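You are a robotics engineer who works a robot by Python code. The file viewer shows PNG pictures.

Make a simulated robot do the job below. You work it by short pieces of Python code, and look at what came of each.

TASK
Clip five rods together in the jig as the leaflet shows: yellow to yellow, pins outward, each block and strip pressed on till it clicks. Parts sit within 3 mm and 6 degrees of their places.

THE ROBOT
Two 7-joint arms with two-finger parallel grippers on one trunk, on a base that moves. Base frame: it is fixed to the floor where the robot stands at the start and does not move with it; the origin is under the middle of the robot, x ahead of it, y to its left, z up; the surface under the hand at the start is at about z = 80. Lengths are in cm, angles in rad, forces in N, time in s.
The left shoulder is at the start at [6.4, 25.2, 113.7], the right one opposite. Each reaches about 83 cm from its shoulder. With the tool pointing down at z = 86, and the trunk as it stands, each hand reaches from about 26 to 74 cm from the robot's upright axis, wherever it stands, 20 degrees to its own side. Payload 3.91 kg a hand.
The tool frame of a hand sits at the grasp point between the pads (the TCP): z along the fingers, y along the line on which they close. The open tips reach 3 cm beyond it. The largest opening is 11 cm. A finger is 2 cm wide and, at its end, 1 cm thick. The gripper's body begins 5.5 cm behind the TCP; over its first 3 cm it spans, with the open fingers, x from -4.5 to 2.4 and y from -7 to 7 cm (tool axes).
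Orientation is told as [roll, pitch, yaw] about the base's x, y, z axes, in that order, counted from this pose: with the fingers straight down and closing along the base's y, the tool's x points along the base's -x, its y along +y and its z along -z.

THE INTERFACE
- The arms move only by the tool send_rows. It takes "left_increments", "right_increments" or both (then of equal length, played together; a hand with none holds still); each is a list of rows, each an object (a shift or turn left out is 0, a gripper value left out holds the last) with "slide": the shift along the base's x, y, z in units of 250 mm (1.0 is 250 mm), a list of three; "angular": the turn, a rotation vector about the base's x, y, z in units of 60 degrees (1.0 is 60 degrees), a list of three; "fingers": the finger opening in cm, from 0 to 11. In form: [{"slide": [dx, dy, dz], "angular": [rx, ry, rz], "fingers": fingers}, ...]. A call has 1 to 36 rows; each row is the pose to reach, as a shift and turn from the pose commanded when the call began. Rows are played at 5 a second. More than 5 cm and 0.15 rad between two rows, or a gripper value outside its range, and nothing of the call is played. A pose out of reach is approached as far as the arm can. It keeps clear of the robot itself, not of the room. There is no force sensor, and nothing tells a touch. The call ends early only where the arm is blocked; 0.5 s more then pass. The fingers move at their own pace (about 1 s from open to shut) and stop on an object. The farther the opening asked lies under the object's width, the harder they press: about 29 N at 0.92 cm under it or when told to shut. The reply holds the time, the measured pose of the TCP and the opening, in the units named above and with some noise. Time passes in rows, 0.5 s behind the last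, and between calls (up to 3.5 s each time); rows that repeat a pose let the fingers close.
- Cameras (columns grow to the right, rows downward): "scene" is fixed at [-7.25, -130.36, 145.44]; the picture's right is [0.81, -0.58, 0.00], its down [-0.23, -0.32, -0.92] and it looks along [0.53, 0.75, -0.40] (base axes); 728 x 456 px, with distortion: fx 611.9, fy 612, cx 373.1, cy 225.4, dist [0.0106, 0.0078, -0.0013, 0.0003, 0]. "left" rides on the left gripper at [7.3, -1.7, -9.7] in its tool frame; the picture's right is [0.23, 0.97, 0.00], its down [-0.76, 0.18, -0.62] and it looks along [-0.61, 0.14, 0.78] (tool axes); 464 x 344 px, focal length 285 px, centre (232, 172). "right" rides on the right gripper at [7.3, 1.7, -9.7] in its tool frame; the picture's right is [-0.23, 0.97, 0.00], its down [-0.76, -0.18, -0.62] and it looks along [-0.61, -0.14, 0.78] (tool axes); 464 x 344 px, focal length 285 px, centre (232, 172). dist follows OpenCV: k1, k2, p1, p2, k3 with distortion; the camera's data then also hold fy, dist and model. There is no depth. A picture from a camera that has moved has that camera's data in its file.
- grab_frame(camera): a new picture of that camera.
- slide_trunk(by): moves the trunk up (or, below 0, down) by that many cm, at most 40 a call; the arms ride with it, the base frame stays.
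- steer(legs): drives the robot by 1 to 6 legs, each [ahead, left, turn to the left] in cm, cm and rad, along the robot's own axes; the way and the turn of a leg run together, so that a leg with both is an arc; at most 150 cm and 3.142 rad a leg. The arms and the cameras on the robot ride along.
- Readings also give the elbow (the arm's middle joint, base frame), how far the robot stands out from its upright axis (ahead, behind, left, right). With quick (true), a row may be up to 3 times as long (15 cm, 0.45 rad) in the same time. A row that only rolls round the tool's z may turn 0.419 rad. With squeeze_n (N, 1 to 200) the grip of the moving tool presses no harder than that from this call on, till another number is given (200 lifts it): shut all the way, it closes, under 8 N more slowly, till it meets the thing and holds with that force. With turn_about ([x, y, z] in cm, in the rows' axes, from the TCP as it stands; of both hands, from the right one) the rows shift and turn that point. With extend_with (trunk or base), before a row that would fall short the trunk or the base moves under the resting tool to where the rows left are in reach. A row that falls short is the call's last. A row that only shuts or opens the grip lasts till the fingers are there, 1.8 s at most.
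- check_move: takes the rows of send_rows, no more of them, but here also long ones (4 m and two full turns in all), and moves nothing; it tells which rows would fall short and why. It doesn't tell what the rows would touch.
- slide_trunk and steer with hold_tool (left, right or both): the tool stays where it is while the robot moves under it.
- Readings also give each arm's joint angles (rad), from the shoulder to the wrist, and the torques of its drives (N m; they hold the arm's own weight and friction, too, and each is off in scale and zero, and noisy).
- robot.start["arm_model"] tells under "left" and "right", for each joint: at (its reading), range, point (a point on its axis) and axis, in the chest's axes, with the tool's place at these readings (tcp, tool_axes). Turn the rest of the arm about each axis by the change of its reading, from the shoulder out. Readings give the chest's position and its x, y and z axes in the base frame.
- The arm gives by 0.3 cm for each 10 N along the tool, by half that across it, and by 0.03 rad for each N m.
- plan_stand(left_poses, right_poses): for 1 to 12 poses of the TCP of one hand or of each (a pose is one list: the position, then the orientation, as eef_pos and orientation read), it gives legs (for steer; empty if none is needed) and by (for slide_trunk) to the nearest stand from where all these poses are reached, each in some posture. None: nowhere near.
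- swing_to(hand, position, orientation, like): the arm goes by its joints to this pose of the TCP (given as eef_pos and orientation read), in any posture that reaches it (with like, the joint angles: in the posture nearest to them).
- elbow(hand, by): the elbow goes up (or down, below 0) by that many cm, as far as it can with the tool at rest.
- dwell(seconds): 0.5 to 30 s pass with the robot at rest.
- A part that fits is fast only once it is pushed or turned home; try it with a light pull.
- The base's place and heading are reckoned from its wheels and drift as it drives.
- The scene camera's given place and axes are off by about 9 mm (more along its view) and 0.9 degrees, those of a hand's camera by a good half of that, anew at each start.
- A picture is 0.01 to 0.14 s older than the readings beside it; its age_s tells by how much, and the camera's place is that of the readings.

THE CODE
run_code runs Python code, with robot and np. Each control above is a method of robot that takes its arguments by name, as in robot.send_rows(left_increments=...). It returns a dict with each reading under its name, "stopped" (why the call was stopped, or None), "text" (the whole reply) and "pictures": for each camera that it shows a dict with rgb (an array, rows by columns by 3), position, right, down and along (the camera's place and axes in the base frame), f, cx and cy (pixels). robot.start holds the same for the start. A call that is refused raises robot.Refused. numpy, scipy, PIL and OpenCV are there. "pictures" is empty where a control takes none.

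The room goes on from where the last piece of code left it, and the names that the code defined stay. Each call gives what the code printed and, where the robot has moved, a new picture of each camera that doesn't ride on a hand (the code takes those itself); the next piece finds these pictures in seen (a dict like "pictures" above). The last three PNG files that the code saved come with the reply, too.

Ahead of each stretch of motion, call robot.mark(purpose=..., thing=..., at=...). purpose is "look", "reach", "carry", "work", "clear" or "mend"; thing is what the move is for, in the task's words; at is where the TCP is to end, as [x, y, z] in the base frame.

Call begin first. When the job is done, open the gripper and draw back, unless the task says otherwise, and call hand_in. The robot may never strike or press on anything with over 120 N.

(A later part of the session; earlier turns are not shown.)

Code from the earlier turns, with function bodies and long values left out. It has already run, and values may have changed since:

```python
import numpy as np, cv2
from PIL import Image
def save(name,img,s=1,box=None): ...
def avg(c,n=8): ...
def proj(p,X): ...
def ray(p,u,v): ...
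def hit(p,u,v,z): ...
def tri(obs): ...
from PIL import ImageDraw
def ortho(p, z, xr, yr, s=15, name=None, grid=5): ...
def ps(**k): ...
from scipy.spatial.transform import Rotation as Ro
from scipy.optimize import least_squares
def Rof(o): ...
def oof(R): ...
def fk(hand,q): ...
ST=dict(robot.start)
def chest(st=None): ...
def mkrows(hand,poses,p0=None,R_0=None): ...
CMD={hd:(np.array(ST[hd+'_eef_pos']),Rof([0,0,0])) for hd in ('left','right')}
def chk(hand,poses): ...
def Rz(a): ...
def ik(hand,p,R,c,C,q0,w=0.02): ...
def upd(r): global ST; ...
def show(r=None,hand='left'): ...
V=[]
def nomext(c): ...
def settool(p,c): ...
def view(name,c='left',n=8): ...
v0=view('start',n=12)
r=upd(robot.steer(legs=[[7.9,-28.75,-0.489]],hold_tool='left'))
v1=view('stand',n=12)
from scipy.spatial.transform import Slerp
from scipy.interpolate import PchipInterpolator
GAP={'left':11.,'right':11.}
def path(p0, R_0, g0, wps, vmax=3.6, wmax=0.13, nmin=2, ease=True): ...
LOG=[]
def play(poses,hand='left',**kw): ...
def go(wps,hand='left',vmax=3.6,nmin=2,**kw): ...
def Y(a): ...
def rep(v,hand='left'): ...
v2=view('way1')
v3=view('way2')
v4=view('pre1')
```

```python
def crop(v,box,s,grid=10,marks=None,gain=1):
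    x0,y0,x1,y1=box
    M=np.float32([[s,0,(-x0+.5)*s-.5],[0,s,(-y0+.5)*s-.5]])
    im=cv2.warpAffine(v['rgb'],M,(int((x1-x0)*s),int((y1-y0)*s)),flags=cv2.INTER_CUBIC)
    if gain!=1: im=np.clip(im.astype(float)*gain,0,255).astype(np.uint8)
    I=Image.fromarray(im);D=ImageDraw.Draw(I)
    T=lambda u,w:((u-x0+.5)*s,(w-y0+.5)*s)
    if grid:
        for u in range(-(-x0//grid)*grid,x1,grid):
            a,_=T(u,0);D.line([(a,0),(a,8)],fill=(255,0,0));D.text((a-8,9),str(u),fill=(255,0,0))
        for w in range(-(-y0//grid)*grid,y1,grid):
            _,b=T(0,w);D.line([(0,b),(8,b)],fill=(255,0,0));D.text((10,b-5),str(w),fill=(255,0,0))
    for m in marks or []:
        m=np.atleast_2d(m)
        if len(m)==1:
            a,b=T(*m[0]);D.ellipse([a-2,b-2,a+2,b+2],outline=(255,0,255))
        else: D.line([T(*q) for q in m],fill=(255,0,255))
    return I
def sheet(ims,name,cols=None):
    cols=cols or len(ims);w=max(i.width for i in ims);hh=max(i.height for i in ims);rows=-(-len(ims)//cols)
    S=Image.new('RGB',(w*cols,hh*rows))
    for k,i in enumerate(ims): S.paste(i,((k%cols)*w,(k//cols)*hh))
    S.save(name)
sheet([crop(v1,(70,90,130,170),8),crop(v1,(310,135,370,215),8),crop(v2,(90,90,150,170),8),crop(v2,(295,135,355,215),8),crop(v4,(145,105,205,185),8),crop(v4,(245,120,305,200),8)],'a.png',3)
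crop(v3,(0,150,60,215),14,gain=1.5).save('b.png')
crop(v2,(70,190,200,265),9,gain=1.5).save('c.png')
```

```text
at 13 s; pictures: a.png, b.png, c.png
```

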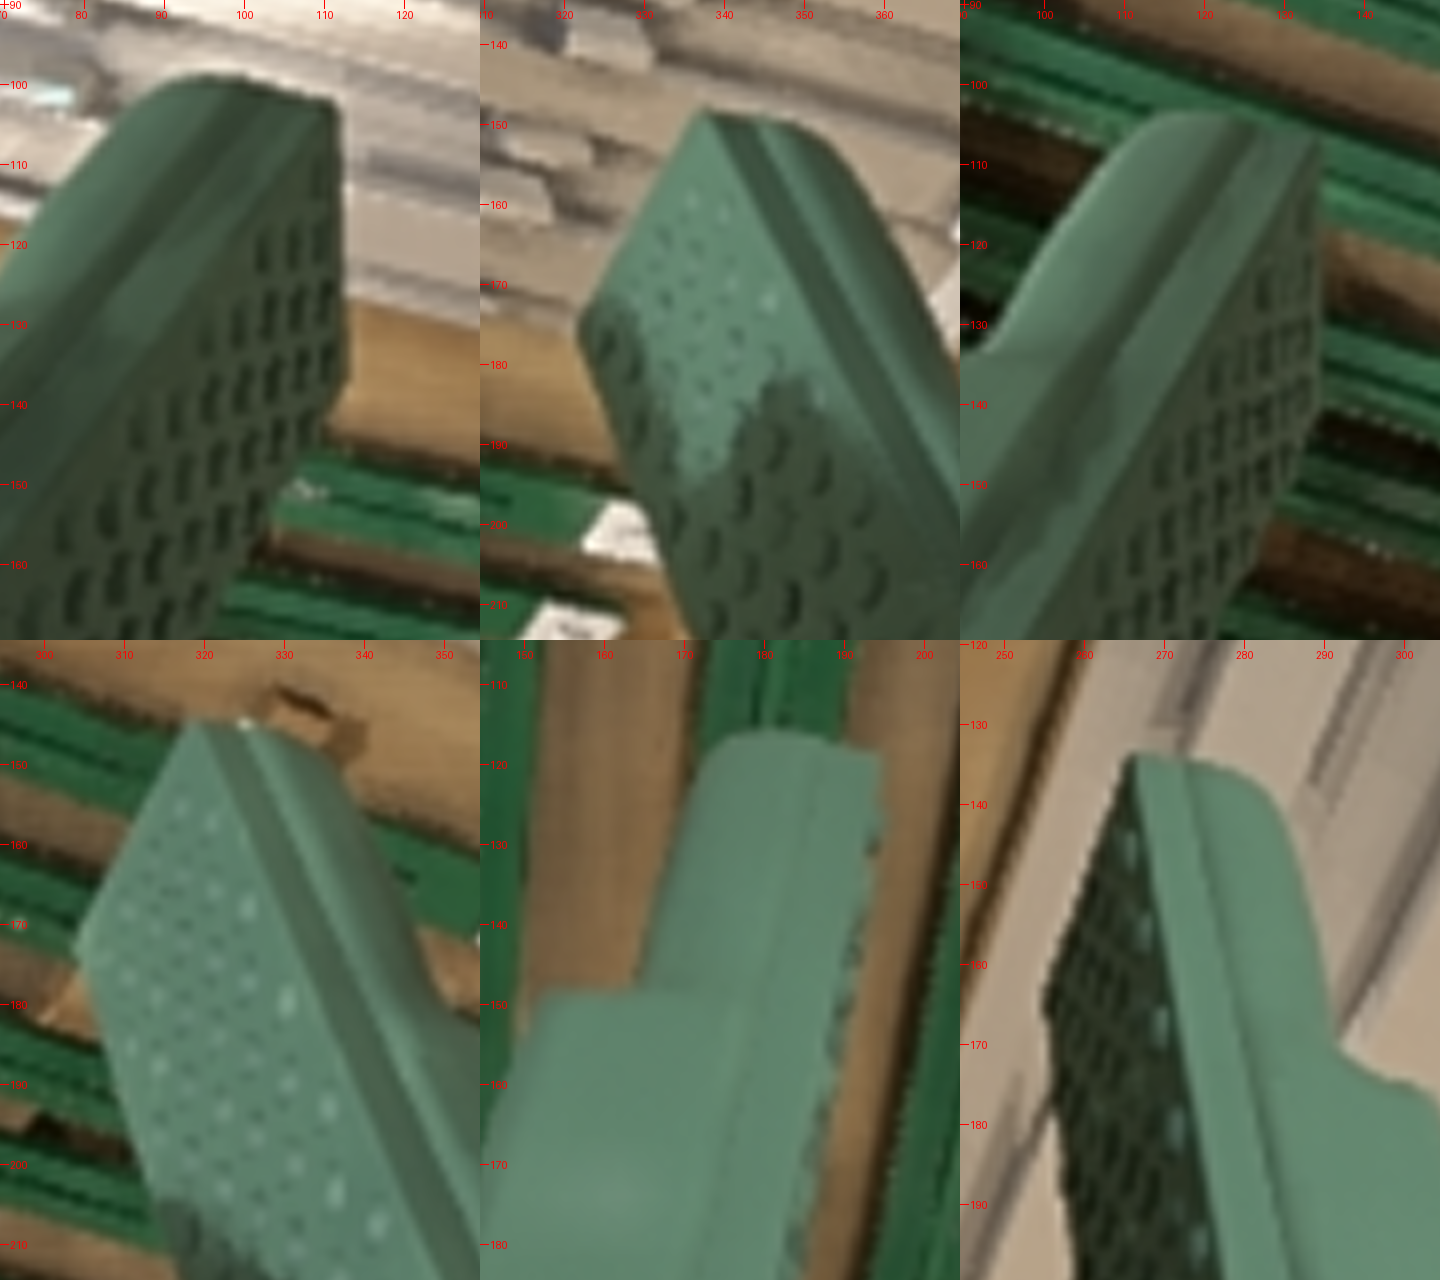

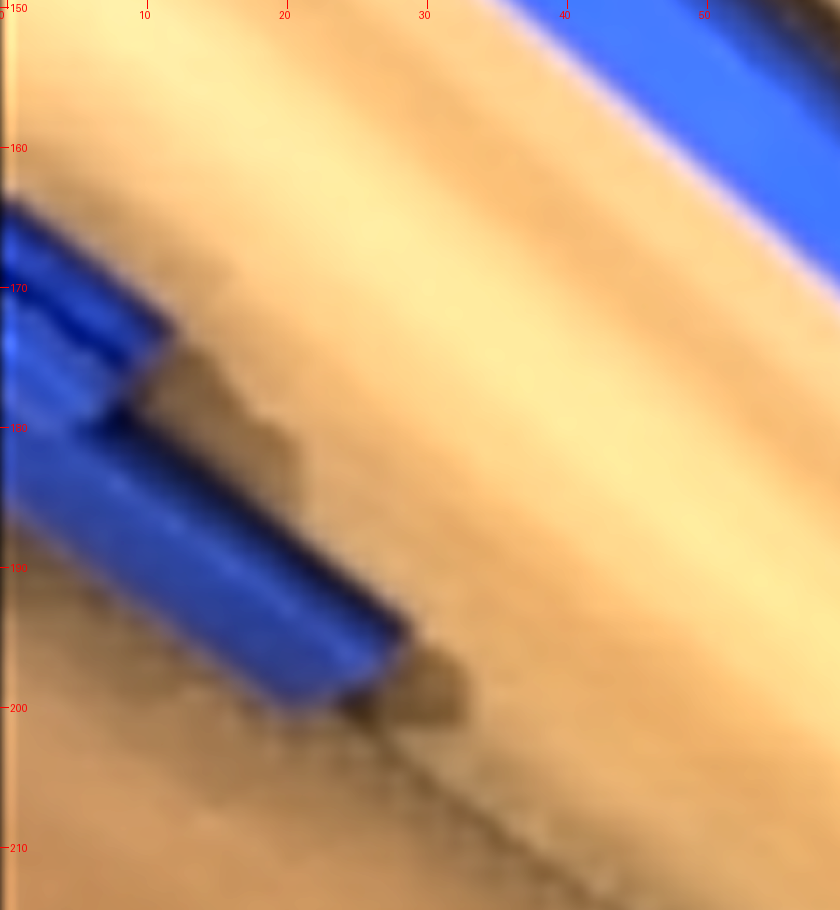

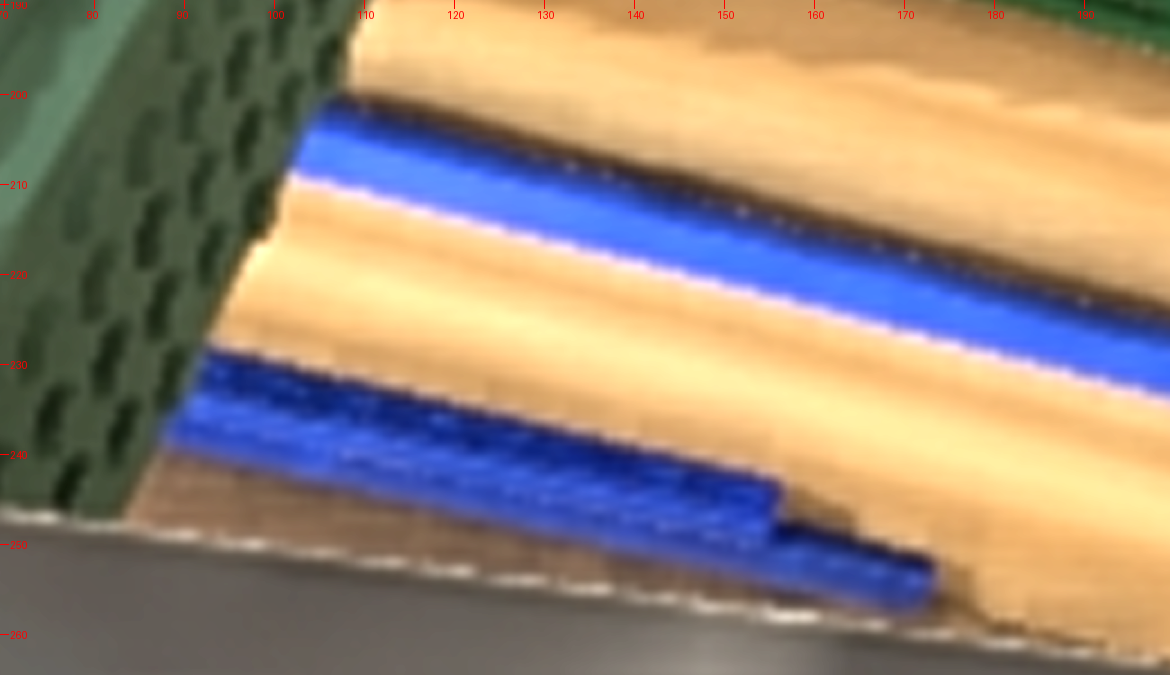

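```python
def blobs(v,kind,amin=12):
    im=v['rgb'].astype(float);r,g,b=im[...,0],im[...,1],im[...,2]
    if kind=='white': m=(np.minimum(np.minimum(r,g),b)>150)&(r-b<45)
    if kind=='yellow': m=(r>90)&(b<0.3*r)&(g>0.6*r)&(g<r)
    m=cv2.morphologyEx(m.astype(np.uint8),cv2.MORPH_CLOSE,np.ones((3,3)))
    n,l,s,c=cv2.connectedComponentsWithStats(m)
    out=[]
    for i in range(1,n):
        if amin<=s[i,4]<400:
            pts=np.argwhere(l==i)[:,::-1].astype(np.int32);hl=cv2.convexHull(pts);M=cv2.moments(hl)
            if M['m00']>0: out.append((round(M['m10']/M['m00'],1),round(M['m01']/M['m00'],1),int(s[i,4])))
    return out
for v in (v1,v2,v3,v4): print(v['name'],blobs(v,'white',30),blobs(v,'yellow'))
sheet([crop(v1,(240,150,400,280),5),crop(v2,(230,110,464,270),3.4),crop(v3,(130,130,370,270),3.4),crop(v4,(60,165,270,275),3.8)],'a.png',2)
sheet([crop(v1,(340,40,464,190),6),crop(v3,(310,90,464,225),6)],'b.png',2)
```

```text
stand [(370.0, 63.0, 41), (436.5, 85.8, 57), (421.7, 102.1, 197), (403.4, 125.8, 156), (339.2, 117.0, 36), (386.7, 147.6, 135), (371.8, 167.0, 119), (327.1, 201.4, 43), (320.7, 213.8, 55), (310.6, 225.7, 50), (306.6, 234.8, 46), (298.1, 246.9, 39)] [(22.7, 132.9, 101), (23.2, 149.0, 23)]
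way1 [(404.3, 144.9, 50), (362.4, 170.7, 95), (314.6, 225.9, 55)] [(2.6, 38.8, 74), (4.3, 66.7, 99), (4.1, 92.7, 84), (7.0, 111.9, 142), (8.8, 136.2, 124)]
way2 [(447.3, 178.1, 66), (422.7, 186.0, 137), (393.7, 195.1, 132), (360.6, 205.7, 167), (284.5, 216.7, 48), (245.4, 229.1, 69), (231.5, 235.8, 62), (210.4, 242.8, 60), (24.7, 286.2, 305)] []
pre1 [(84.4, 233.5, 99), (186.6, 246.0, 84), (234.5, 264.2, 83), (257.3, 267.2, 65)] []
at 13 s; pictures: a.png, b.png
```

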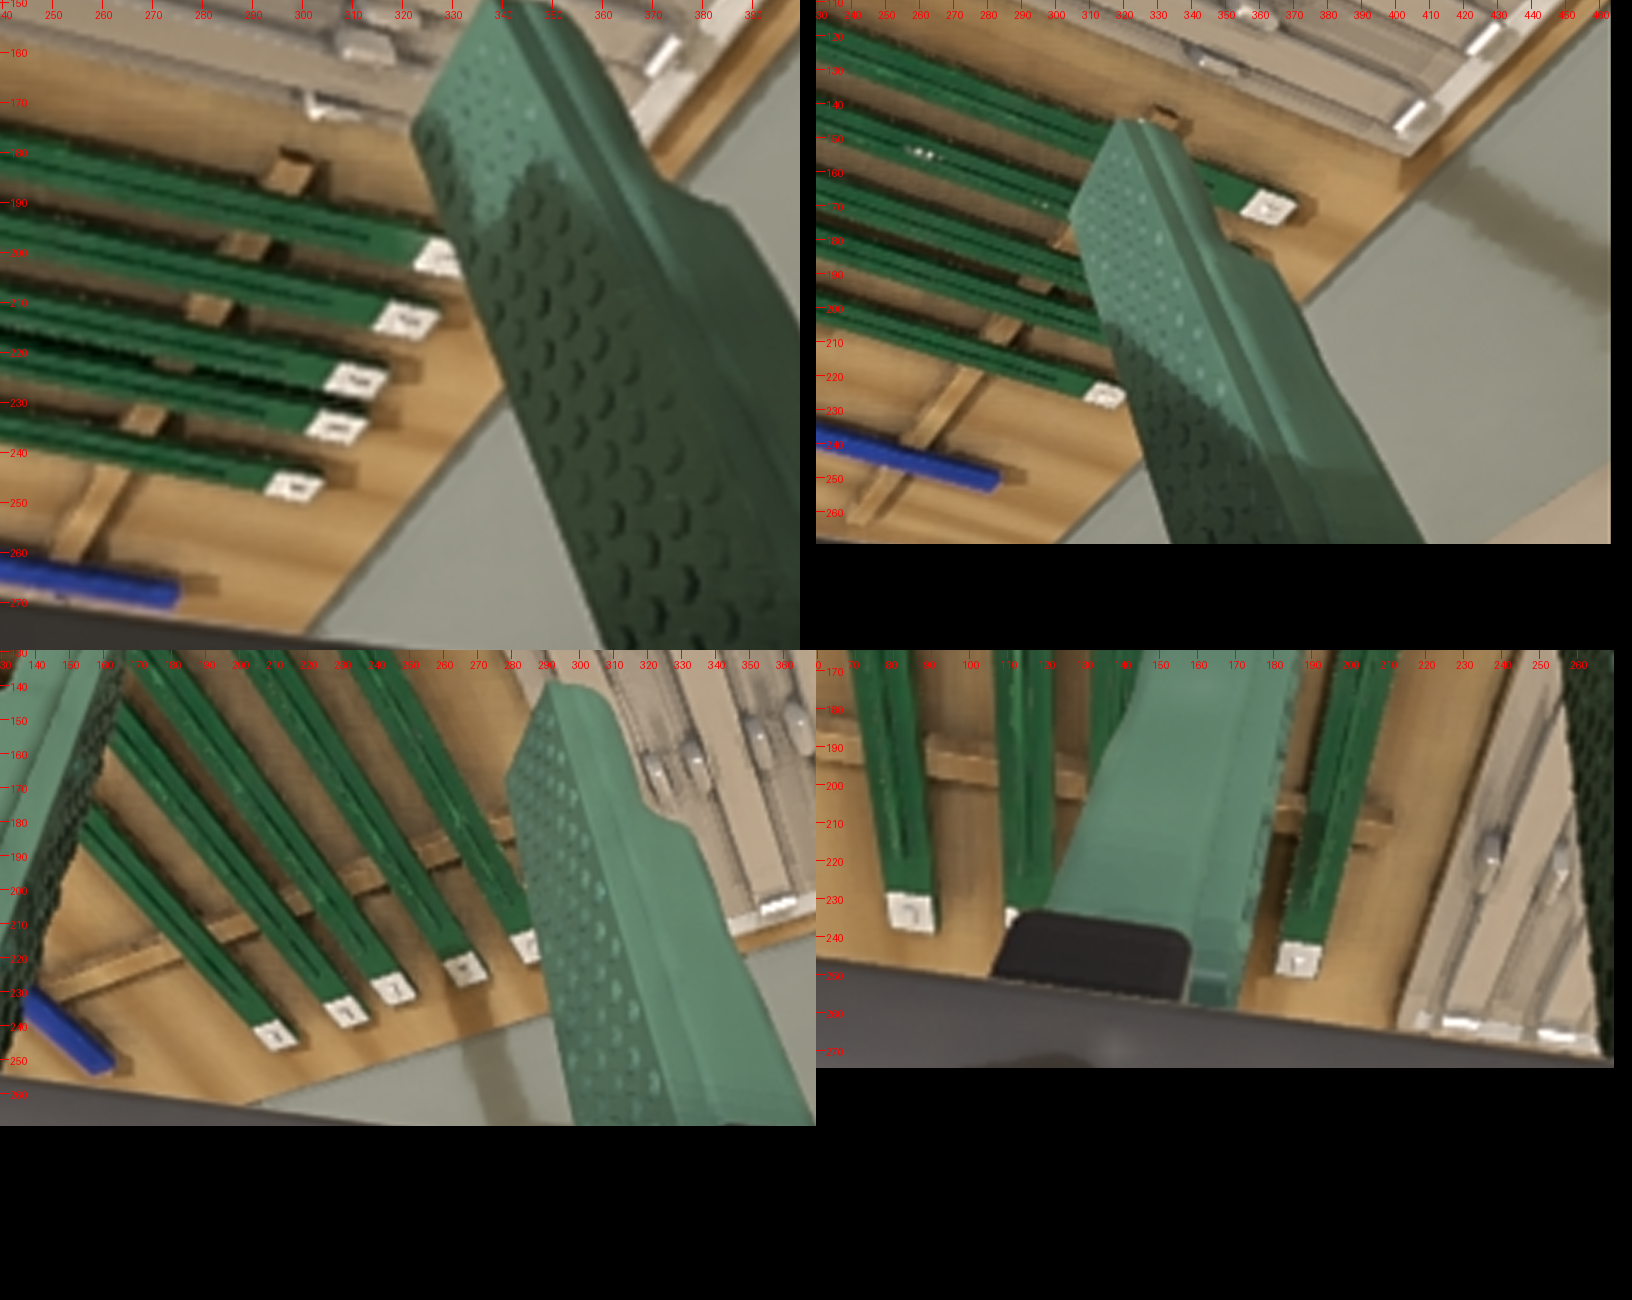

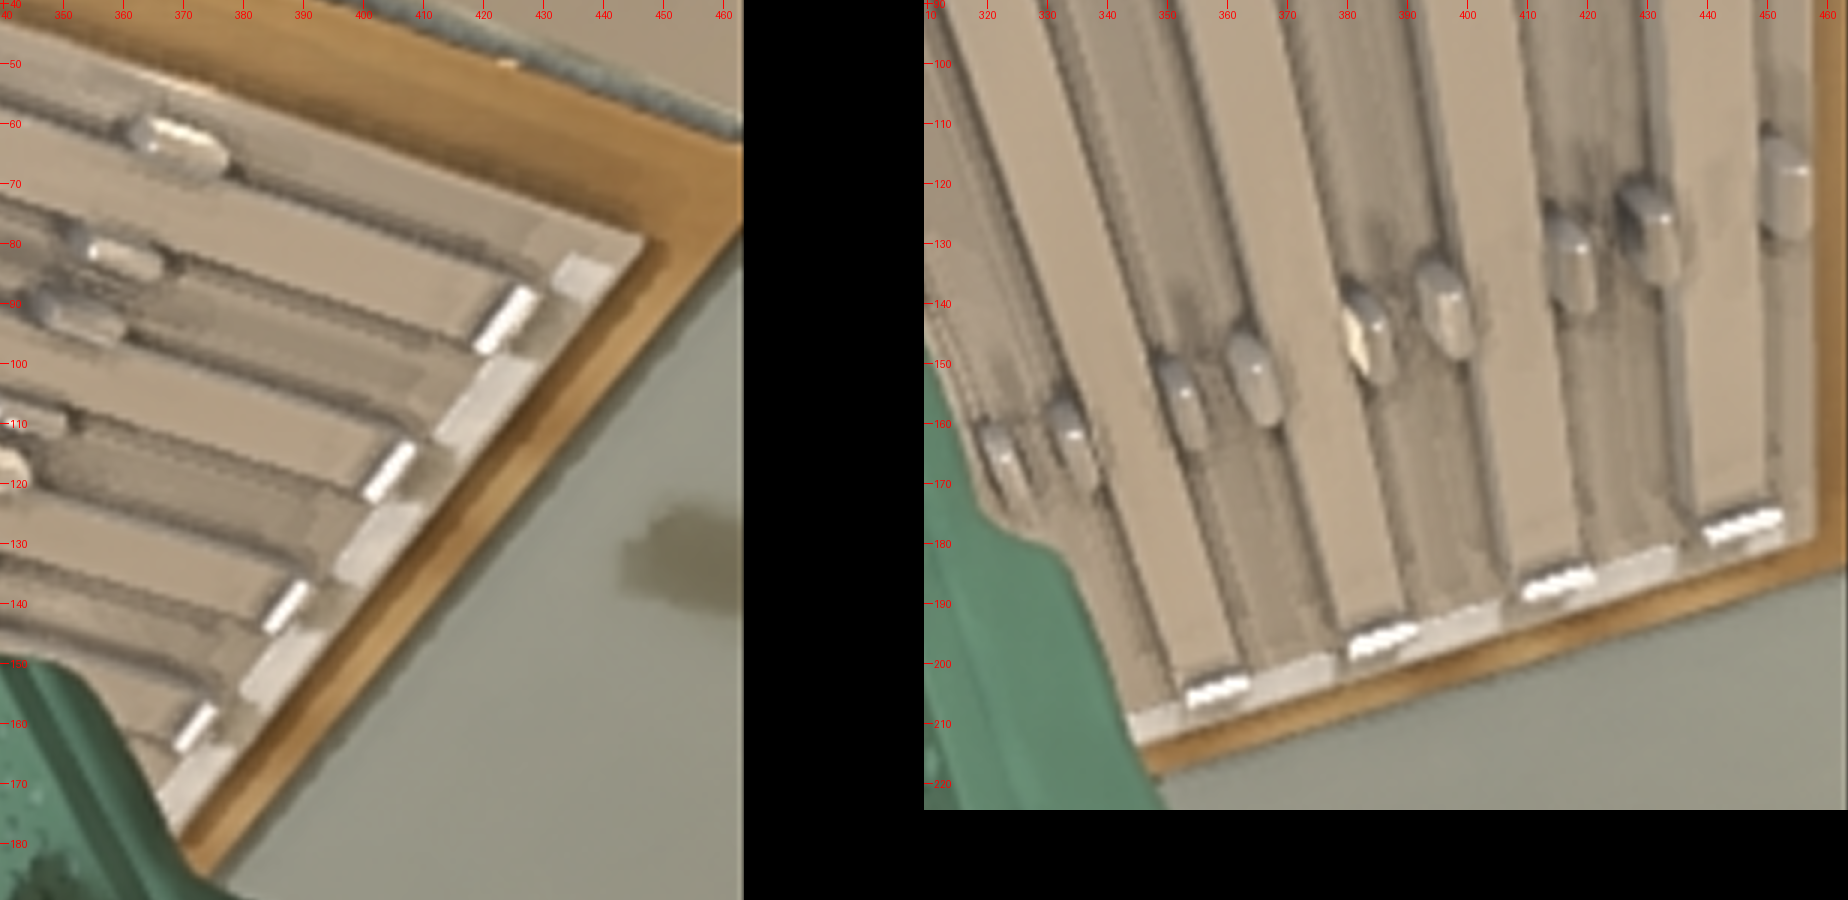

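```python
OBS={'W1':[(v2,362.4,170.7),(v4,186.6,246.0)],'W2':[(v1,320.7,213.8),(v3,266.3,223.2)],'W3':[(v1,310.6,225.7),(v3,245.0,229.1)],'W4':[(v1,306.6,234.8),(v3,231.3,235.8)],
'W5':[(v1,298.1,246.9),(v2,314.7,225.7),(v3,210.4,242.8),(v4,84.4,233.5)],
'E1':[(v1,423.5,92.5),(v3,445.7,177.2)],'E2':[(v1,404.3,118),(v3,415.2,186.5)],'E3':[(v1,387.2,140.3),(v3,386,196),(v2,450.5,95.5)],'E4':[(v1,372,160.5),(v3,358.5,204.5),(v2,426.3,120.7),(v4,257,267)],'E5':[(v2,404.3,144.5),(v4,228.8,262.7)],
'JC':[(v1,447,78.8),(v3,458,179)],'JD':[(v2,404,155.5),(v4,211.5,264.5)]}
FO=[(11,-1,1,111.7,102.),(11,-1,-1,113.2,137.),(11,1,1,337.3,147.8),(11,1,-1,321.3,175.5),(9,-1,1,134.5,106.),(9,1,1,318.2,144.2),(9,1,-1,303.8,172.5),(3.4,-1,1,194.8,118.6),(3.4,1,1,265.7,133.7),(3.4,1,-1,254.7,164.5),(6,1,1,291.2,139.3),(6,1,-1,277.8,168.5)]
CAL={'left':np.zeros(6),'right':np.zeros(6)}
def ext(c,k=None):
    k=CAL[c] if k is None else k
    t,E=nomext(c);return t+k[:3],E@Ro.from_rotvec(k[3:6]).as_matrix()
def cam(v,k=None,d=None):
    t,E=ext(v['cam'],k);R=v['R'];p=v['tcp']
    if d is not None: R=Ro.from_rotvec(d[3:]).as_matrix()@R;p=p+d[:3]
    Rc=R@E
    return dict(position=p+R@t,right=Rc[:,0],down=Rc[:,1],along=Rc[:,2],f=v['f'],cx=v['cx']-.5,cy=v['cy']-.5,rgb=v['rgb'])
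def toolcam(c,k=None): return cam(dict(cam=c,R=np.eye(3),tcp=np.zeros(3),f=284.7,cx=232,cy=172,rgb=None),k)
names=list(OBS)
def res(x,wf=1):
    k=x[:6];hw,go_=x[6:8];X=x[8:].reshape(-1,3);out=[]
    for n,Xi in zip(names,X):
        for v,u,w in OBS[n]: out+=list((proj(cam(v,k),Xi)-[u,w])/0.5)
    tc=toolcam('left',k)
    for g,sy,sx,u,w in FO: out+=list(wf*(proj(tc,[sx*hw,sy*(g/2+go_),3])-[u,w])/0.6)
    out+=list(k[:3]/0.4)+list(k[3:]/0.007)+[(hw-1)/.1,go_/.05]
    return np.array(out)
X0=np.array([tri(OBS[n])[0] for n in names])
for wf in (0,1):
    s=least_squares(res,np.r_[np.zeros(6),1,0,X0.ravel()],args=(wf,))
    cov=np.linalg.inv(s.jac.T@s.jac);print('k',s.x[:8].round(4),'sd',np.sqrt(np.diag(cov))[:8].round(4),'rms',np.sqrt(np.mean(s.fun**2)))
    for n,Xi in zip(names,s.x[8:].reshape(-1,3)): print(n,Xi.round(2),[ (proj(cam(v,s.x[:6]),Xi)-[u,w]).round(1).tolist() for v,u,w in OBS[n]])
print(s.fun[-8-24:-8].round(1))
CAL['left']=s.x[:6].copy()
```

```text
k [ 3.742e-01 -2.145e-01 -8.000e-04 -3.000e-04  8.400e-03  1.060e-02
  1.000e+00 -0.000e+00] sd [0.1818 0.1842 0.3999 0.0036 0.0044 0.0034 0.1    0.05  ] rms 0.4750360726203333
W1 [66.72 25.49 82.06] [[0.1, 0.2], [0.1, -0.2]]
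W2 [69.97 25.43 81.97] [[-0.2, -0.3], [-0.0, 0.3]]
W3 [73.53 24.93 81.89] [[-0.1, -0.2], [-0.0, 0.2]]
W4 [76.26 25.22 81.85] [[-0.1, -0.2], [-0.0, 0.1]]
W5 [80.36 24.99 81.8 ] [[-0.1, 0.1], [0.5, 0.1], [-0.7, 0.5], [0.6, -0.4]]
E1 [45.2  28.53 83.21] [[0.1, 0.2], [0.0, -0.2]]
E2 [48.94 28.2  83.19] [[-0.1, -0.1], [-0.0, 0.1]]
E3 [52.74 27.97 83.11] [[0.0, 0.3], [-0.1, -0.0], [0.1, -0.3]]
E4 [56.41 27.54 83.19] [[-0.3, 0.1], [0.5, -0.0], [0.0, -0.4], [-0.7, 0.1]]
E5 [60.47 27.6  82.83] [[-0.1, -0.3], [-0.2, 0.3]]
JC [43.25 31.32 82.  ] [[0.1, 0.2], [0.0, -0.2]]
JD [62.68 30.14 81.57] [[0.1, 0.4], [0.2, -0.3]]
k [ 3.362e-01  9.990e-02  5.899e-01 -7.000e-04  4.500e-03  3.000e-03
  9.627e-01  5.670e-02] sd [0.0567 0.0238 0.0609 0.0028 0.0013 0.0017 0.0117 0.0214] rms 0.6970883736196188
W1 [66.47 25.26 81.78] [[0.1, 0.2], [0.1, -0.1]]
W2 [69.8  25.45 81.49] [[-0.1, -0.3], [-0.0, 0.3]]
W3 [73.34 24.98 81.42] [[-0.1, -0.1], [-0.0, 0.1]]
W4 [76.06 25.28 81.39] [[-0.0, -0.0], [-0.0, 0.0]]
W5 [80.05 24.96 81.47] [[-0.3, 0.3], [0.8, 0.3], [-0.6, 0.4], [0.6, -0.7]]
E1 [45.15 28.46 82.59] [[-0.0, -0.1], [-0.0, 0.1]]
E2 [48.87 28.14 82.59] [[-0.2, -0.3], [-0.0, 0.3]]
E3 [52.67 27.9  82.53] [[-0.3, 0.3], [-0.4, 0.1], [0.4, -0.4]]
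E4 [56.28 27.37 82.74] [[-0.8, 0.2], [0.6, 0.0], [0.4, -0.6], [-1.1, 0.1]]
E5 [60.28 27.31 82.51] [[-0.1, -0.4], [-0.2, 0.3]]
JC [43.21 31.23 81.35] [[-0.0, -0.0], [-0.0, 0.0]]
JD [62.45 29.8  81.29] [[0.1, 0.4], [0.3, -0.4]]
[ 0.3  0.2 -0.4  0.8 -0.8 -0.1 -0.3  0.9 -0.1  1.1  0.8 -0.2  0.6  0.7
  0.2  0.6  0.1 -0.6  0.4 -1.2 -0.8 -1.5  0.5 -0.7]
at 13 s; pictures: none, as the robot has not moved
```

```python
crop(v4,(30,0,330,110),5,gain=1.5).save('a.png')
crop(v3,(200,0,464,110),5,gain=1.).save('b.png')
crop(v2,(0,0,130,170),8,gain=1.8).save('c.png')
```

```text
at 13 s; pictures: a.png, b.png, c.png
```

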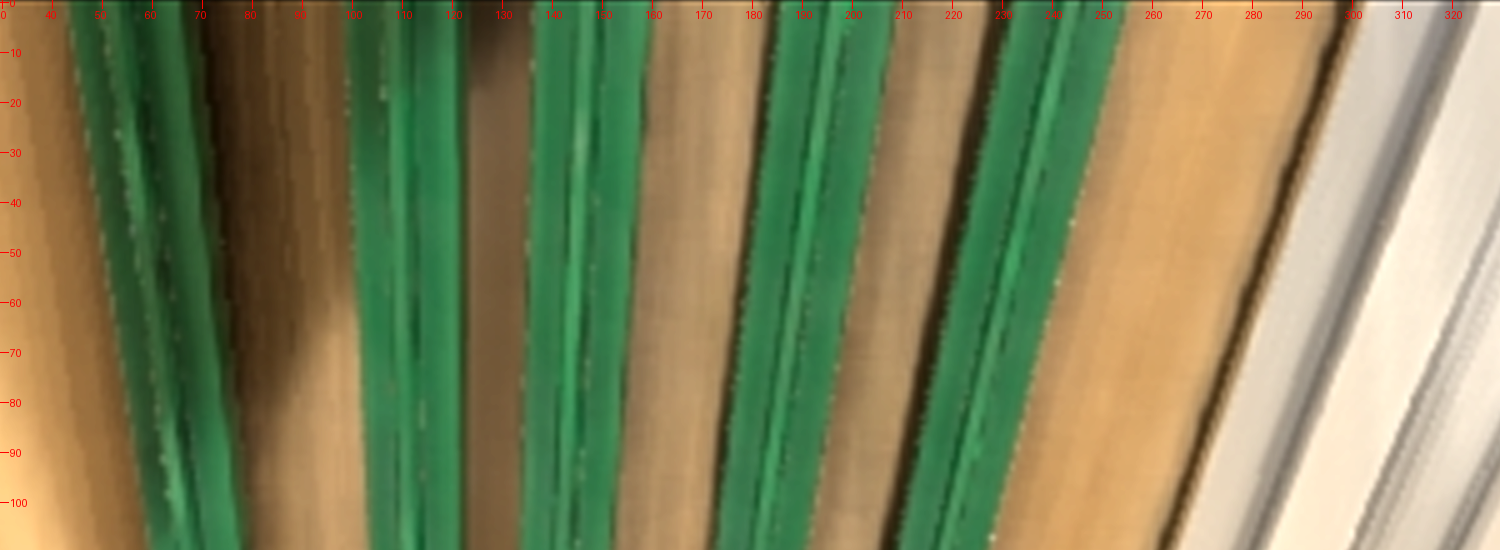

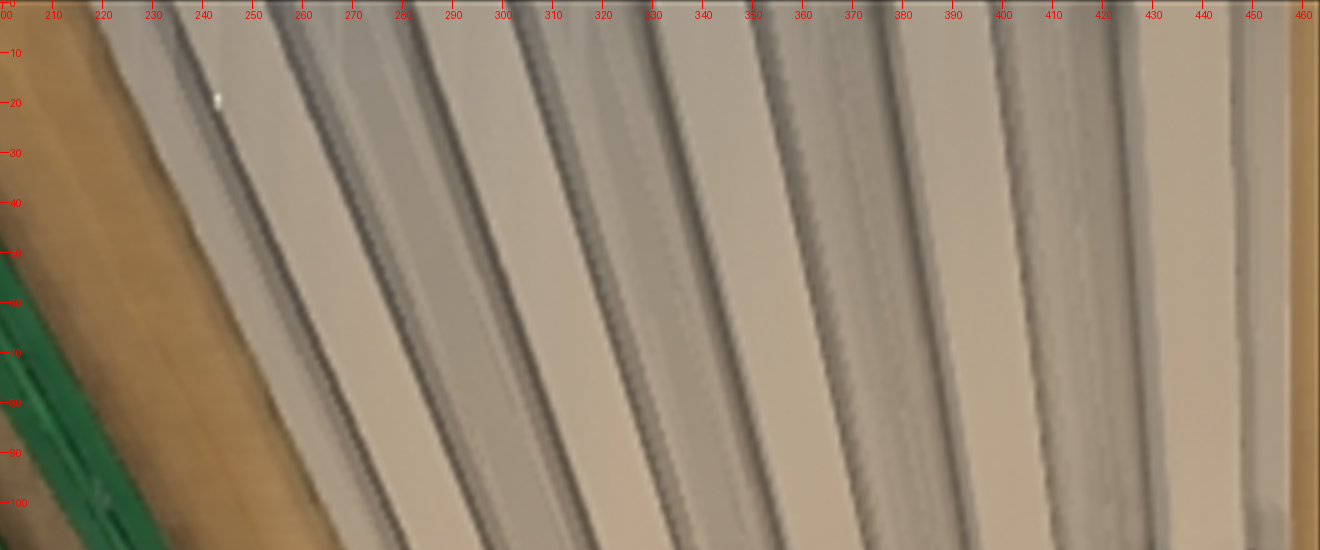

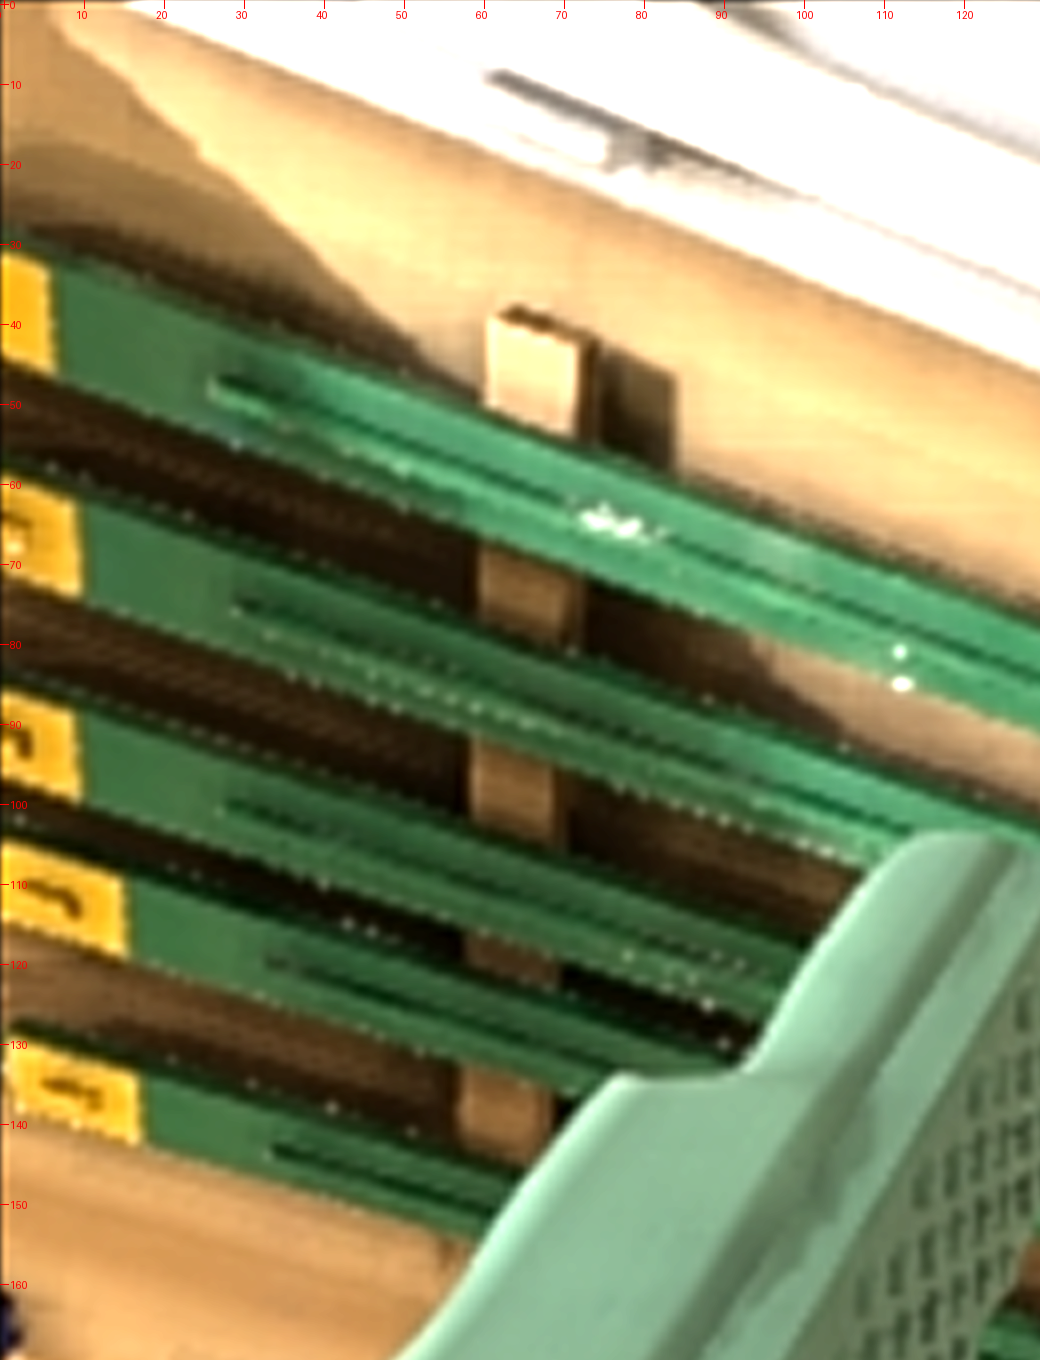

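```python
from scipy.ndimage import map_coordinates,gaussian_filter1d
def fmask(v,m=3):
    tc=toolcam(v['cam']);M=np.zeros((344,464),np.uint8);g=v['gap']/2
    for s in (-1,1):
        for (z0,z1,t,hx) in [(0.6,3,1.05,1.05),(-5.6,0.8,1.9,1.1),(-6,-4,2.2,1.3)]:
            pts=np.array([[x,s*y,z] for x in(-hx,hx) for y in (g,g+t) for z in (z0,z1)])
            cv2.fillConvexPoly(M,cv2.convexHull(proj(tc,pts).round().astype(np.int32)),1)
    cv2.fillConvexPoly(M,np.array([[0,236],[464,299],[464,344],[0,344]],np.int32),1)
    return cv2.dilate(M,np.ones((2*m+1,2*m+1),np.uint8))
def chan(v,kind):
    im=v['rgb'].astype(float);r,g,b=im[...,0],im[...,1],im[...,2]
    return {'green':g-r,'lum':im.mean(2),'blue':b-r,'wood':r-b,'yellow':(r+g)/2-b,'g':g,'b':b,'r':r}[kind]
def edges(v,A,B,inside,kind,rad=3,chunk=14,gmin=2.,mask=None,c=None):
    # edge along A-B; channel is higher on the side of 3D direction inside
    c=c or cam(v);I=chan(v,kind);M=fmask(v) if mask is None else mask
    A=np.array(A,float);B=np.array(B,float)
    t=np.linspace(0,1,1500);X=A+(B-A)*t[:,None];ok=((X-c['position'])@c['along'])>3;X=X[ok]
    if len(X)<3: return []
    uv=proj(c,X);ok=(uv[:,0]>rad+2)&(uv[:,0]<458-rad)&(uv[:,1]>rad+2)&(uv[:,1]<340)
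    X=X[ok];uv=uv[ok]
    if len(uv)<3: return []
    d=uv[-1]-uv[0];L=np.linalg.norm(d)
    if L<4: return []
    d/=L;n=np.array([-d[1],d[0]])
    if (proj(c,X[0]+0.1*np.array(inside))-uv[0])@n<0: n=-n
    out=[];offs=np.arange(-rad-1,rad+1.01,.25);nch=max(1,int(L//chunk))
    for i in range(nch):
        s=np.arange(i*L/nch,(i+1)*L/nch,.7);base=uv[0]+s[:,None]*d
        if M[base[:,1].round().astype(int),base[:,0].round().astype(int)].any(): continue
        G=base[:,None,:]+offs[None,:,None]*n
        pr=map_coordinates(I,[G[...,1],G[...,0]],order=1).mean(0)
        gr=gaussian_filter1d(pr,2.5,order=1,mode='nearest')*4
        j=4+np.argmax(gr[4:-4])
        if j in(4,len(gr)-5) or gr[j]<gmin: continue
        o=offs[j]+.25*.5*(gr[j-1]-gr[j+1])/(gr[j-1]-2*gr[j]+gr[j+1])
        out.append(base.mean(0)+o*n)
    return out
def ldist(c,A,B,uv):
    # signed pixel distance of uv points from the picture of line A-B
    n=np.cross(np.array(A)-c['position'],np.array(B)-c['position']);l=np.array([n@c['right'],n@c['down'],n@c['along']])
    uv=np.atleast_2d(uv);return (l[0]*(uv[:,0]-c['cx'])+l[1]*(uv[:,1]-c['cy'])+l[2]*c['f'])/np.hypot(l[0],l[1])
def line(x0,a,off,z,y0=-20,y1=22):
    # line with lateral offset off; passes (x0,0); a = turn about z
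    e=np.array([-np.sin(a),np.cos(a),0]);n=np.array([np.cos(a),np.sin(a),0]);o=np.array([x0,0,z])+off*n
    return o+y0*e,o+y1*e
a0=-0.0635
PR=dict(w=1.6,zr=81.5,wb=1.6,zb=81.75,jx=45.15-28.46*0.0635,ja=a0,pitch=3.8)
for i,n in enumerate(['W1','W2','W3','W4','W5']):
    Xi=s.x[8:].reshape(-1,3)[names.index(n)];PR['x%d'%i]=Xi[0]-Xi[1]*0.0635;PR['a%d'%i]=a0
def elines(p):
    L={}
    for i in range(5):
        for sg in(-1,1):
            L['r',i,sg]=line(p['x%d'%i],p['a%d'%i],sg*p['w']/2,p['zr'])
            L['l',i,sg]=line(p['jx'],p['ja'],i*p['pitch']+sg*p['wb']/2,p['zb'],-12,26)
    return L
def overlay(v,segs,s=2.5,box=(0,0,464,300),gain=1):
    c=cam(v);ms=[]
    for sg in segs:
        sg=np.atleast_2d(sg)
        if len(sg)==1: ms.append(proj(c,sg));continue
        for A,B in zip(sg,sg[1:]):
            X=A+(B-A)*np.linspace(0,1,40)[:,None];X=X[((X-c['position'])@c['along'])>3]
            if len(X)>1: ms.append(proj(c,X[[0,-1]]))
    return crop(v,box,s,grid=20 if s<5 else 10,marks=ms,gain=gain)
sheet([overlay(v,elines(PR).values(),2) for v in (v1,v2,v3,v4)],'a.png',2)
```

```text
at 13 s; pictures: a.png
```

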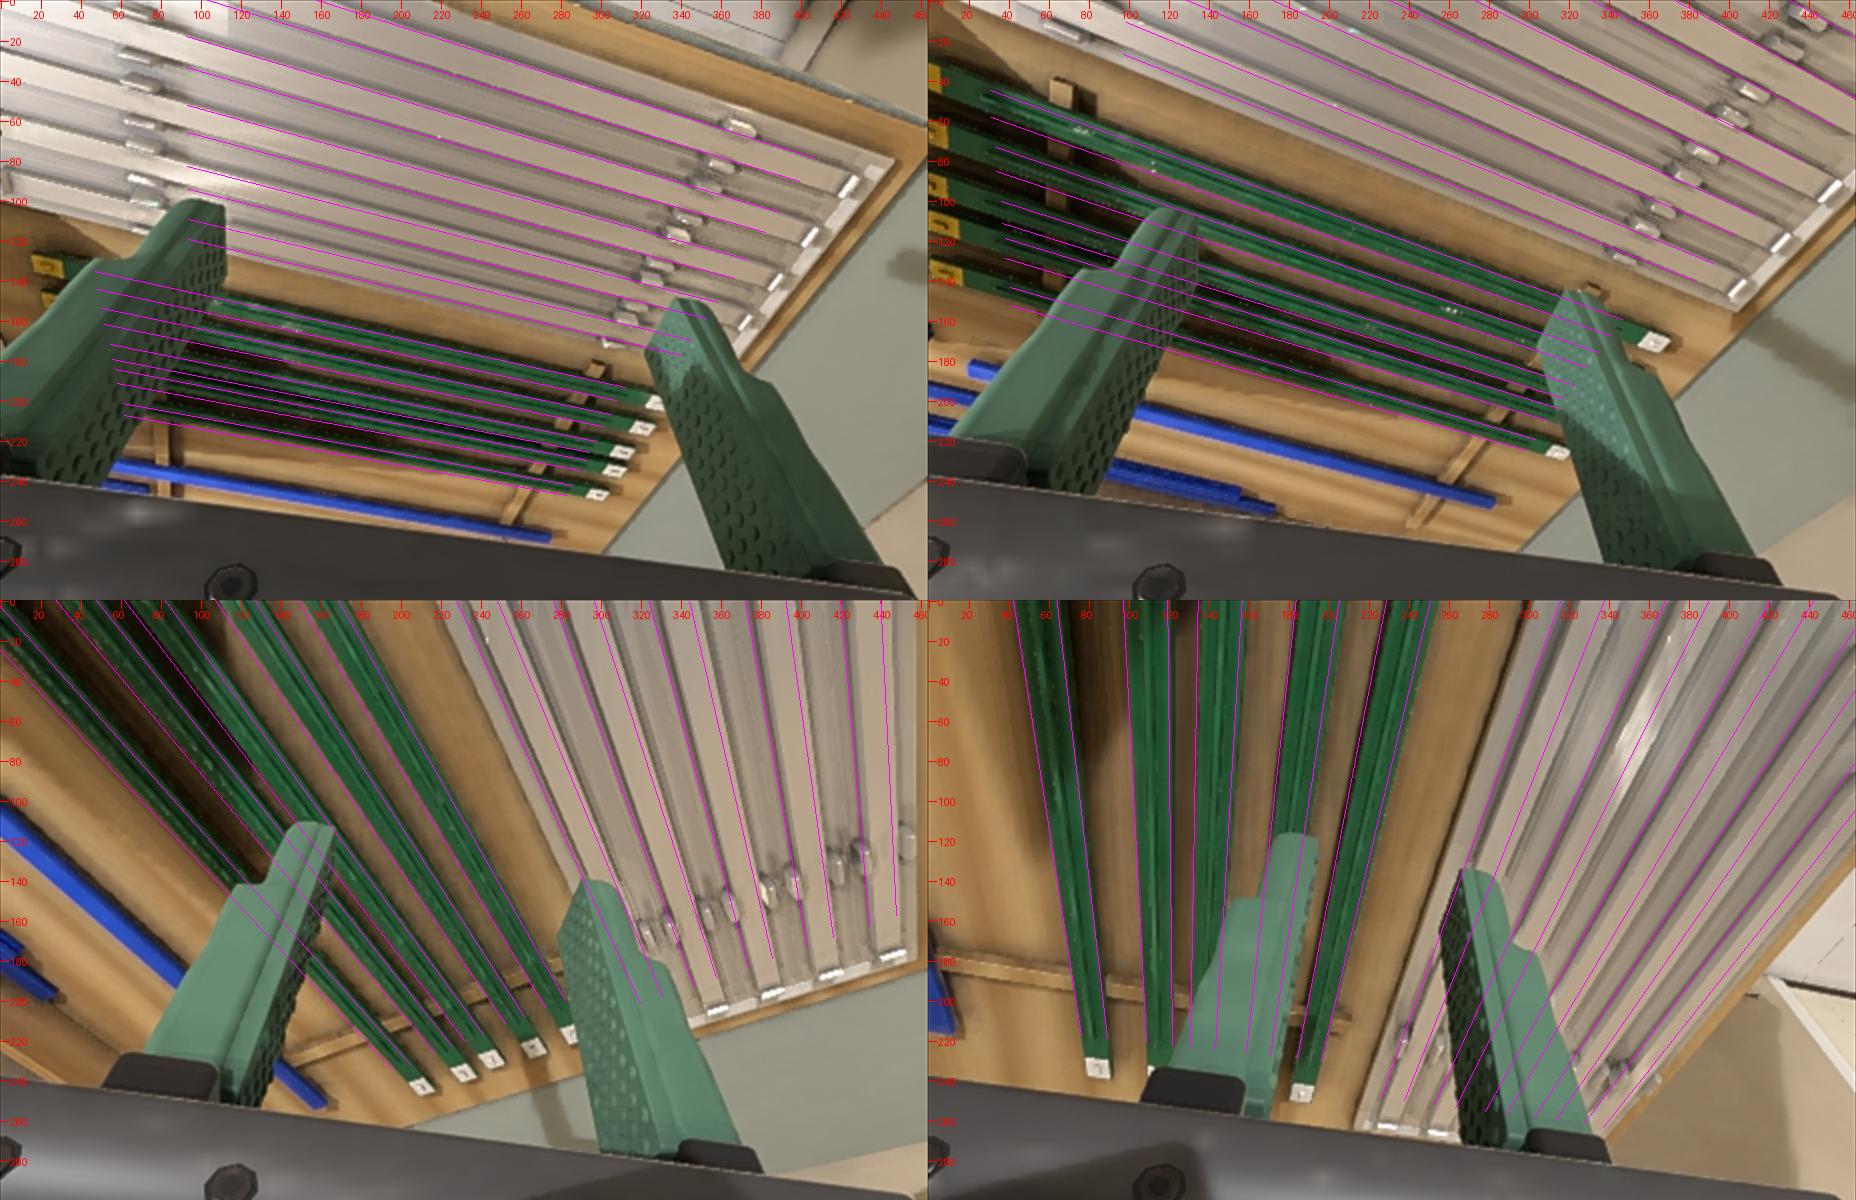

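```python
for k in PR:
    if k[0]=='a' or k=='ja': PR[k]=-0.069
for i in range(5): PR['x%d'%i]-=0.14
PR['jx']-=0.16
VS=[v1,v2,v3,v4];DV={v['name']:np.zeros(6) for v in VS}
XP={n:Xi for n,Xi in zip(names,s.x[8:].reshape(-1,3))}
FH=np.array([0.96,0.05])
def collect(rad):
    E=[]
    for v in VS:
        M=fmask(v);c=cam(v,d=DV[v['name']])
        for key,(A,B) in elines(PR).items():
            pts=edges(v,A,B,[-key[2],0,0],'green' if key[0]=='r' else 'lum',rad=rad,mask=M,c=c,gmin=4 if key[0]=='r' else 3)
            if pts: E.append((v,key,np.array(pts)))
    return E
def ba(E,sp=0.03,sr=0.0006,wf=1):
    global FH
    pk=list(PR);names=list(OBS)
    x0=np.r_[CAL['left'],FH,[PR[k] for k in pk],np.ravel([DV[v['name']] for v in VS]),np.ravel([XP[n] for n in names])]
    n1=8+len(pk);n2=n1+6*len(VS)
    def f(x):
        k=x[:6];p=dict(zip(pk,x[8:n1]));D=x[n1:n2].reshape(-1,6);X=x[n2:].reshape(-1,3)
        cs={v['name']:cam(v,k,d) for v,d in zip(VS,D)};L=elines(p);out=[]
        for v,key,pts in E: out.append(ldist(cs[v['name']],*L[key],pts)/(0.8 if key[0]=='r' else 1.2))
        for n,Xi in zip(names,X):
            for v,u,w in OBS[n]: out.append((proj(cs[v['name']],Xi)-[u,w])/(0.4 if n[0] in 'WY' else 0.7))
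            if n[0]=='W': out.append([(Xi[2]-p['zr'])/.05])
        tc=toolcam('left',k)
        for g,sy,sx,u,w in FO: out.append(wf*(proj(tc,[sx*x[6],sy*(g/2+x[7]),3])-[u,w])/0.5)
        out+=[k[:3]/.4,k[3:]/.007,[(x[6]-1)/.1,x[7]/.05],(D/np.r_[[sp]*3,[sr]*3]).ravel()]
        return np.concatenate(out)
    s=least_squares(f,x0,loss='soft_l1',x_scale='jac');x=s.x
    CAL['left']=x[:6].copy();FH=x[6:8];PR.update(zip(pk,x[8:n1]))
    for v,d in zip(VS,x[n1:n2].reshape(-1,6)): DV[v['name']]=d
    XP.update(zip(names,x[n2:].reshape(-1,3)))
    return s
np.set_printoptions(suppress=True,linewidth=160)
for rad in (3,2,2):
    E=collect(rad);sb=ba(E)
    print(sum(len(e[2]) for e in E),np.sqrt(np.mean(sb.fun**2)),CAL['left'].round(4),FH.round(3))
print({k:round(float(x),4) for k,x in PR.items()})
for k,d in DV.items(): print(k,d.round(4))
for k,d in XP.items(): print(k,d.round(2))
L=elines(PR)
for v in VS:
    print(v['name'],[(key[0]+str(key[1])+'+-'[key[2]<0],round(float(np.median(ldist(cam(v,d=DV[v['name']]),*L[key],pts))),1)) for vv,key,pts in E if vv is v])
```

```text
994 0.5109246491050141 [ 0.4589  0.0802  0.6891 -0.0118  0.0042 -0.0002] [0.966 0.053]
1026 0.5095189949351716 [ 0.4805  0.0671  0.6745 -0.0126  0.0048 -0.0002] [0.968 0.06 ]
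1035 0.5188107408639384 [ 0.4784  0.0657  0.6697 -0.0123  0.0049 -0.0002] [0.968 0.061]
{'w': 1.6983, 'zr': 81.99, 'wb': 1.5326, 'zb': 82.2634, 'jx': 43.4416, 'ja': -0.0662, 'pitch': 3.7073, 'x0': 64.6666, 'a0': -0.0688, 'x1': 67.9436, 'a1': -0.0702, 'x2': 71.4462, 'a2': -0.0697, 'x3': 74.1522, 'a3': -0.0692, 'x4': 78.0674, 'a4': -0.0711}
stand [ 0.0167 -0.0126 -0.0108 -0.0004  0.0001 -0.0001]
way1 [-0.0347  0.0357  0.0267  0.0003  0.      0.0024]
way2 [ 0.0095 -0.0062  0.0022 -0.0001 -0.0008 -0.0003]
pre1 [-0.001  -0.0053 -0.0131 -0.0002  0.0012 -0.0002]
W1 [66.46 25.38 82.02]
W2 [69.81 25.39 81.99]
W3 [73.31 24.9  81.99]
W4 [76.01 25.21 81.99]
W5 [79.92 24.94 82.  ]
E1 [45.3  28.26 82.91]
E2 [49.   27.97 82.94]
E3 [52.73 27.73 82.91]
E4 [56.3  27.19 83.21]
E5 [60.23 27.15 83.  ]
JC [43.38 30.98 81.71]
JD [62.38 29.62 81.82]
stand [('r0-', -0.2), ('l0-', 0.1), ('r0+', 0.2), ('l0+', -0.3), ('r1-', -0.3), ('l1-', -0.1), ('r1+', 0.3), ('l1+', 0.0), ('r2-', -0.4), ('l2-', -0.3), ('r2+', 0.4), ('l2+', 0.2), ('r3-', -0.1), ('l3-', -0.8), ('r3+', 0.5), ('l3+', 0.4), ('r4-', -0.7), ('l4-', -0.8), ('r4+', 0.2), ('l4+', 0.5)]
way1 [('r0-', -0.1), ('r0+', 0.0), ('l0+', -0.8), ('r1-', -0.3), ('l1-', 0.7), ('r1+', 0.1), ('l1+', -0.8), ('r2-', -0.2), ('l2-', 0.5), ('r2+', 0.3), ('l2+', -0.4), ('r3-', -0.3), ('l3-', 0.1), ('r3+', 0.2), ('l3+', -0.1), ('r4-', -0.5), ('l4-', 0.2), ('r4+', 0.1), ('l4+', 0.2)]
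way2 [('r0-', 0.5), ('l0-', -1.2), ('r0+', -0.1), ('l0+', 0.9), ('r1-', 0.2), ('l1-', -0.5), ('r1+', -0.2), ('l1+', 0.4), ('r2-', -0.0), ('l2-', -0.0), ('r2+', 0.1), ('l2+', -0.2), ('r3-', -0.2), ('l3-', 0.4), ('r3+', 0.1), ('l3+', -0.5), ('r4-', -0.4), ('l4-', 0.8), ('r4+', -0.0), ('l4+', -0.3)]
pre1 [('r0-', 0.2), ('r0+', -0.4), ('l0+', 0.5), ('r1-', 0.3), ('r1+', -0.3), ('l1+', 0.5), ('r2-', 0.3), ('r2+', -0.4), ('l2+', 0.3), ('r3-', 0.2), ('l3-', -1.7), ('r3+', -0.2), ('l3+', -0.1), ('r4-', 0.6), ('l4-', -1.3), ('r4+', 0.1), ('l4+', -1.4)]
at 13 s; pictures: none, as the robot has not moved
```

```python
from scipy.ndimage import gaussian_filter
def patch(v,z,xr,yr,s=10,kind='lum',c=None):
    c=c or cam(v,d=DV.get(v['name']))
    X,Yy=np.meshgrid(np.arange(*xr,1/s),np.arange(*yr,1/s),indexing='ij')
    uv=proj(c,np.stack([X,Yy,np.full_like(X,z)],-1))
    I=map_coordinates(chan(v,kind),[uv[...,1],uv[...,0]],order=1,cval=np.nan)
    m=map_coordinates(fmask(v).astype(float),[uv[...,1],uv[...,0]],order=0,cval=1)
    I[m>0]=np.nan;return I
def ncc(a,b):
    m=np.isfinite(a)&np.isfinite(b)
    if m.sum()<100: return np.nan
    def hp(a):
        a=np.where(m,np.log(np.maximum(a,1)),0);w=m.astype(float)
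        return (gaussian_filter(a,1.5)/np.maximum(gaussian_filter(w,1.5),1e-6)-gaussian_filter(a,12)/np.maximum(gaussian_filter(w,12),1e-6))[m]
    return np.corrcoef(hp(a),hp(b))[0,1]
zs=np.arange(79,82.6,.1)
for (xr,yr) in [((82,86),(19.5,27)),((81.5,85),(6,14))]:
  for a,b in [(v1,v4),(v2,v4),(v1,v3),(v2,v3)]:
    cc=np.array([ncc(patch(a,z,xr,yr),patch(b,z,xr,yr)) for z in zs])
    if np.isfinite(cc).any(): print(xr,yr,a['name'],b['name'],zs[np.nanargmax(cc)].round(1),np.nanmax(cc).round(2))
def O(v,z,xr,yr,s=20,grid=5): return ortho(cam(v,d=DV.get(v['name'])),z,xr,yr,s,None,grid)
sheet([O(v,81.4,(58,92),(12,32),22) for v in VS],'a.png',4)
crop(v2,(40,20,110,70),16,gain=2.2).save('b.png')
```

```text
(82, 86) (19.5, 27) stand pre1 81.2 0.77
(82, 86) (19.5, 27) way1 pre1 81.0 0.98
(82, 86) (19.5, 27) stand way2 81.2 0.81
(82, 86) (19.5, 27) way1 way2 81.0 0.97
(81.5, 85) (6, 14) stand pre1 80.8 0.94
(81.5, 85) (6, 14) way1 pre1 80.7 0.96
(81.5, 85) (6, 14) stand way2 80.3 0.99
(81.5, 85) (6, 14) way1 way2 82.5 0.99
at 13 s; pictures: a.png, b.png
```

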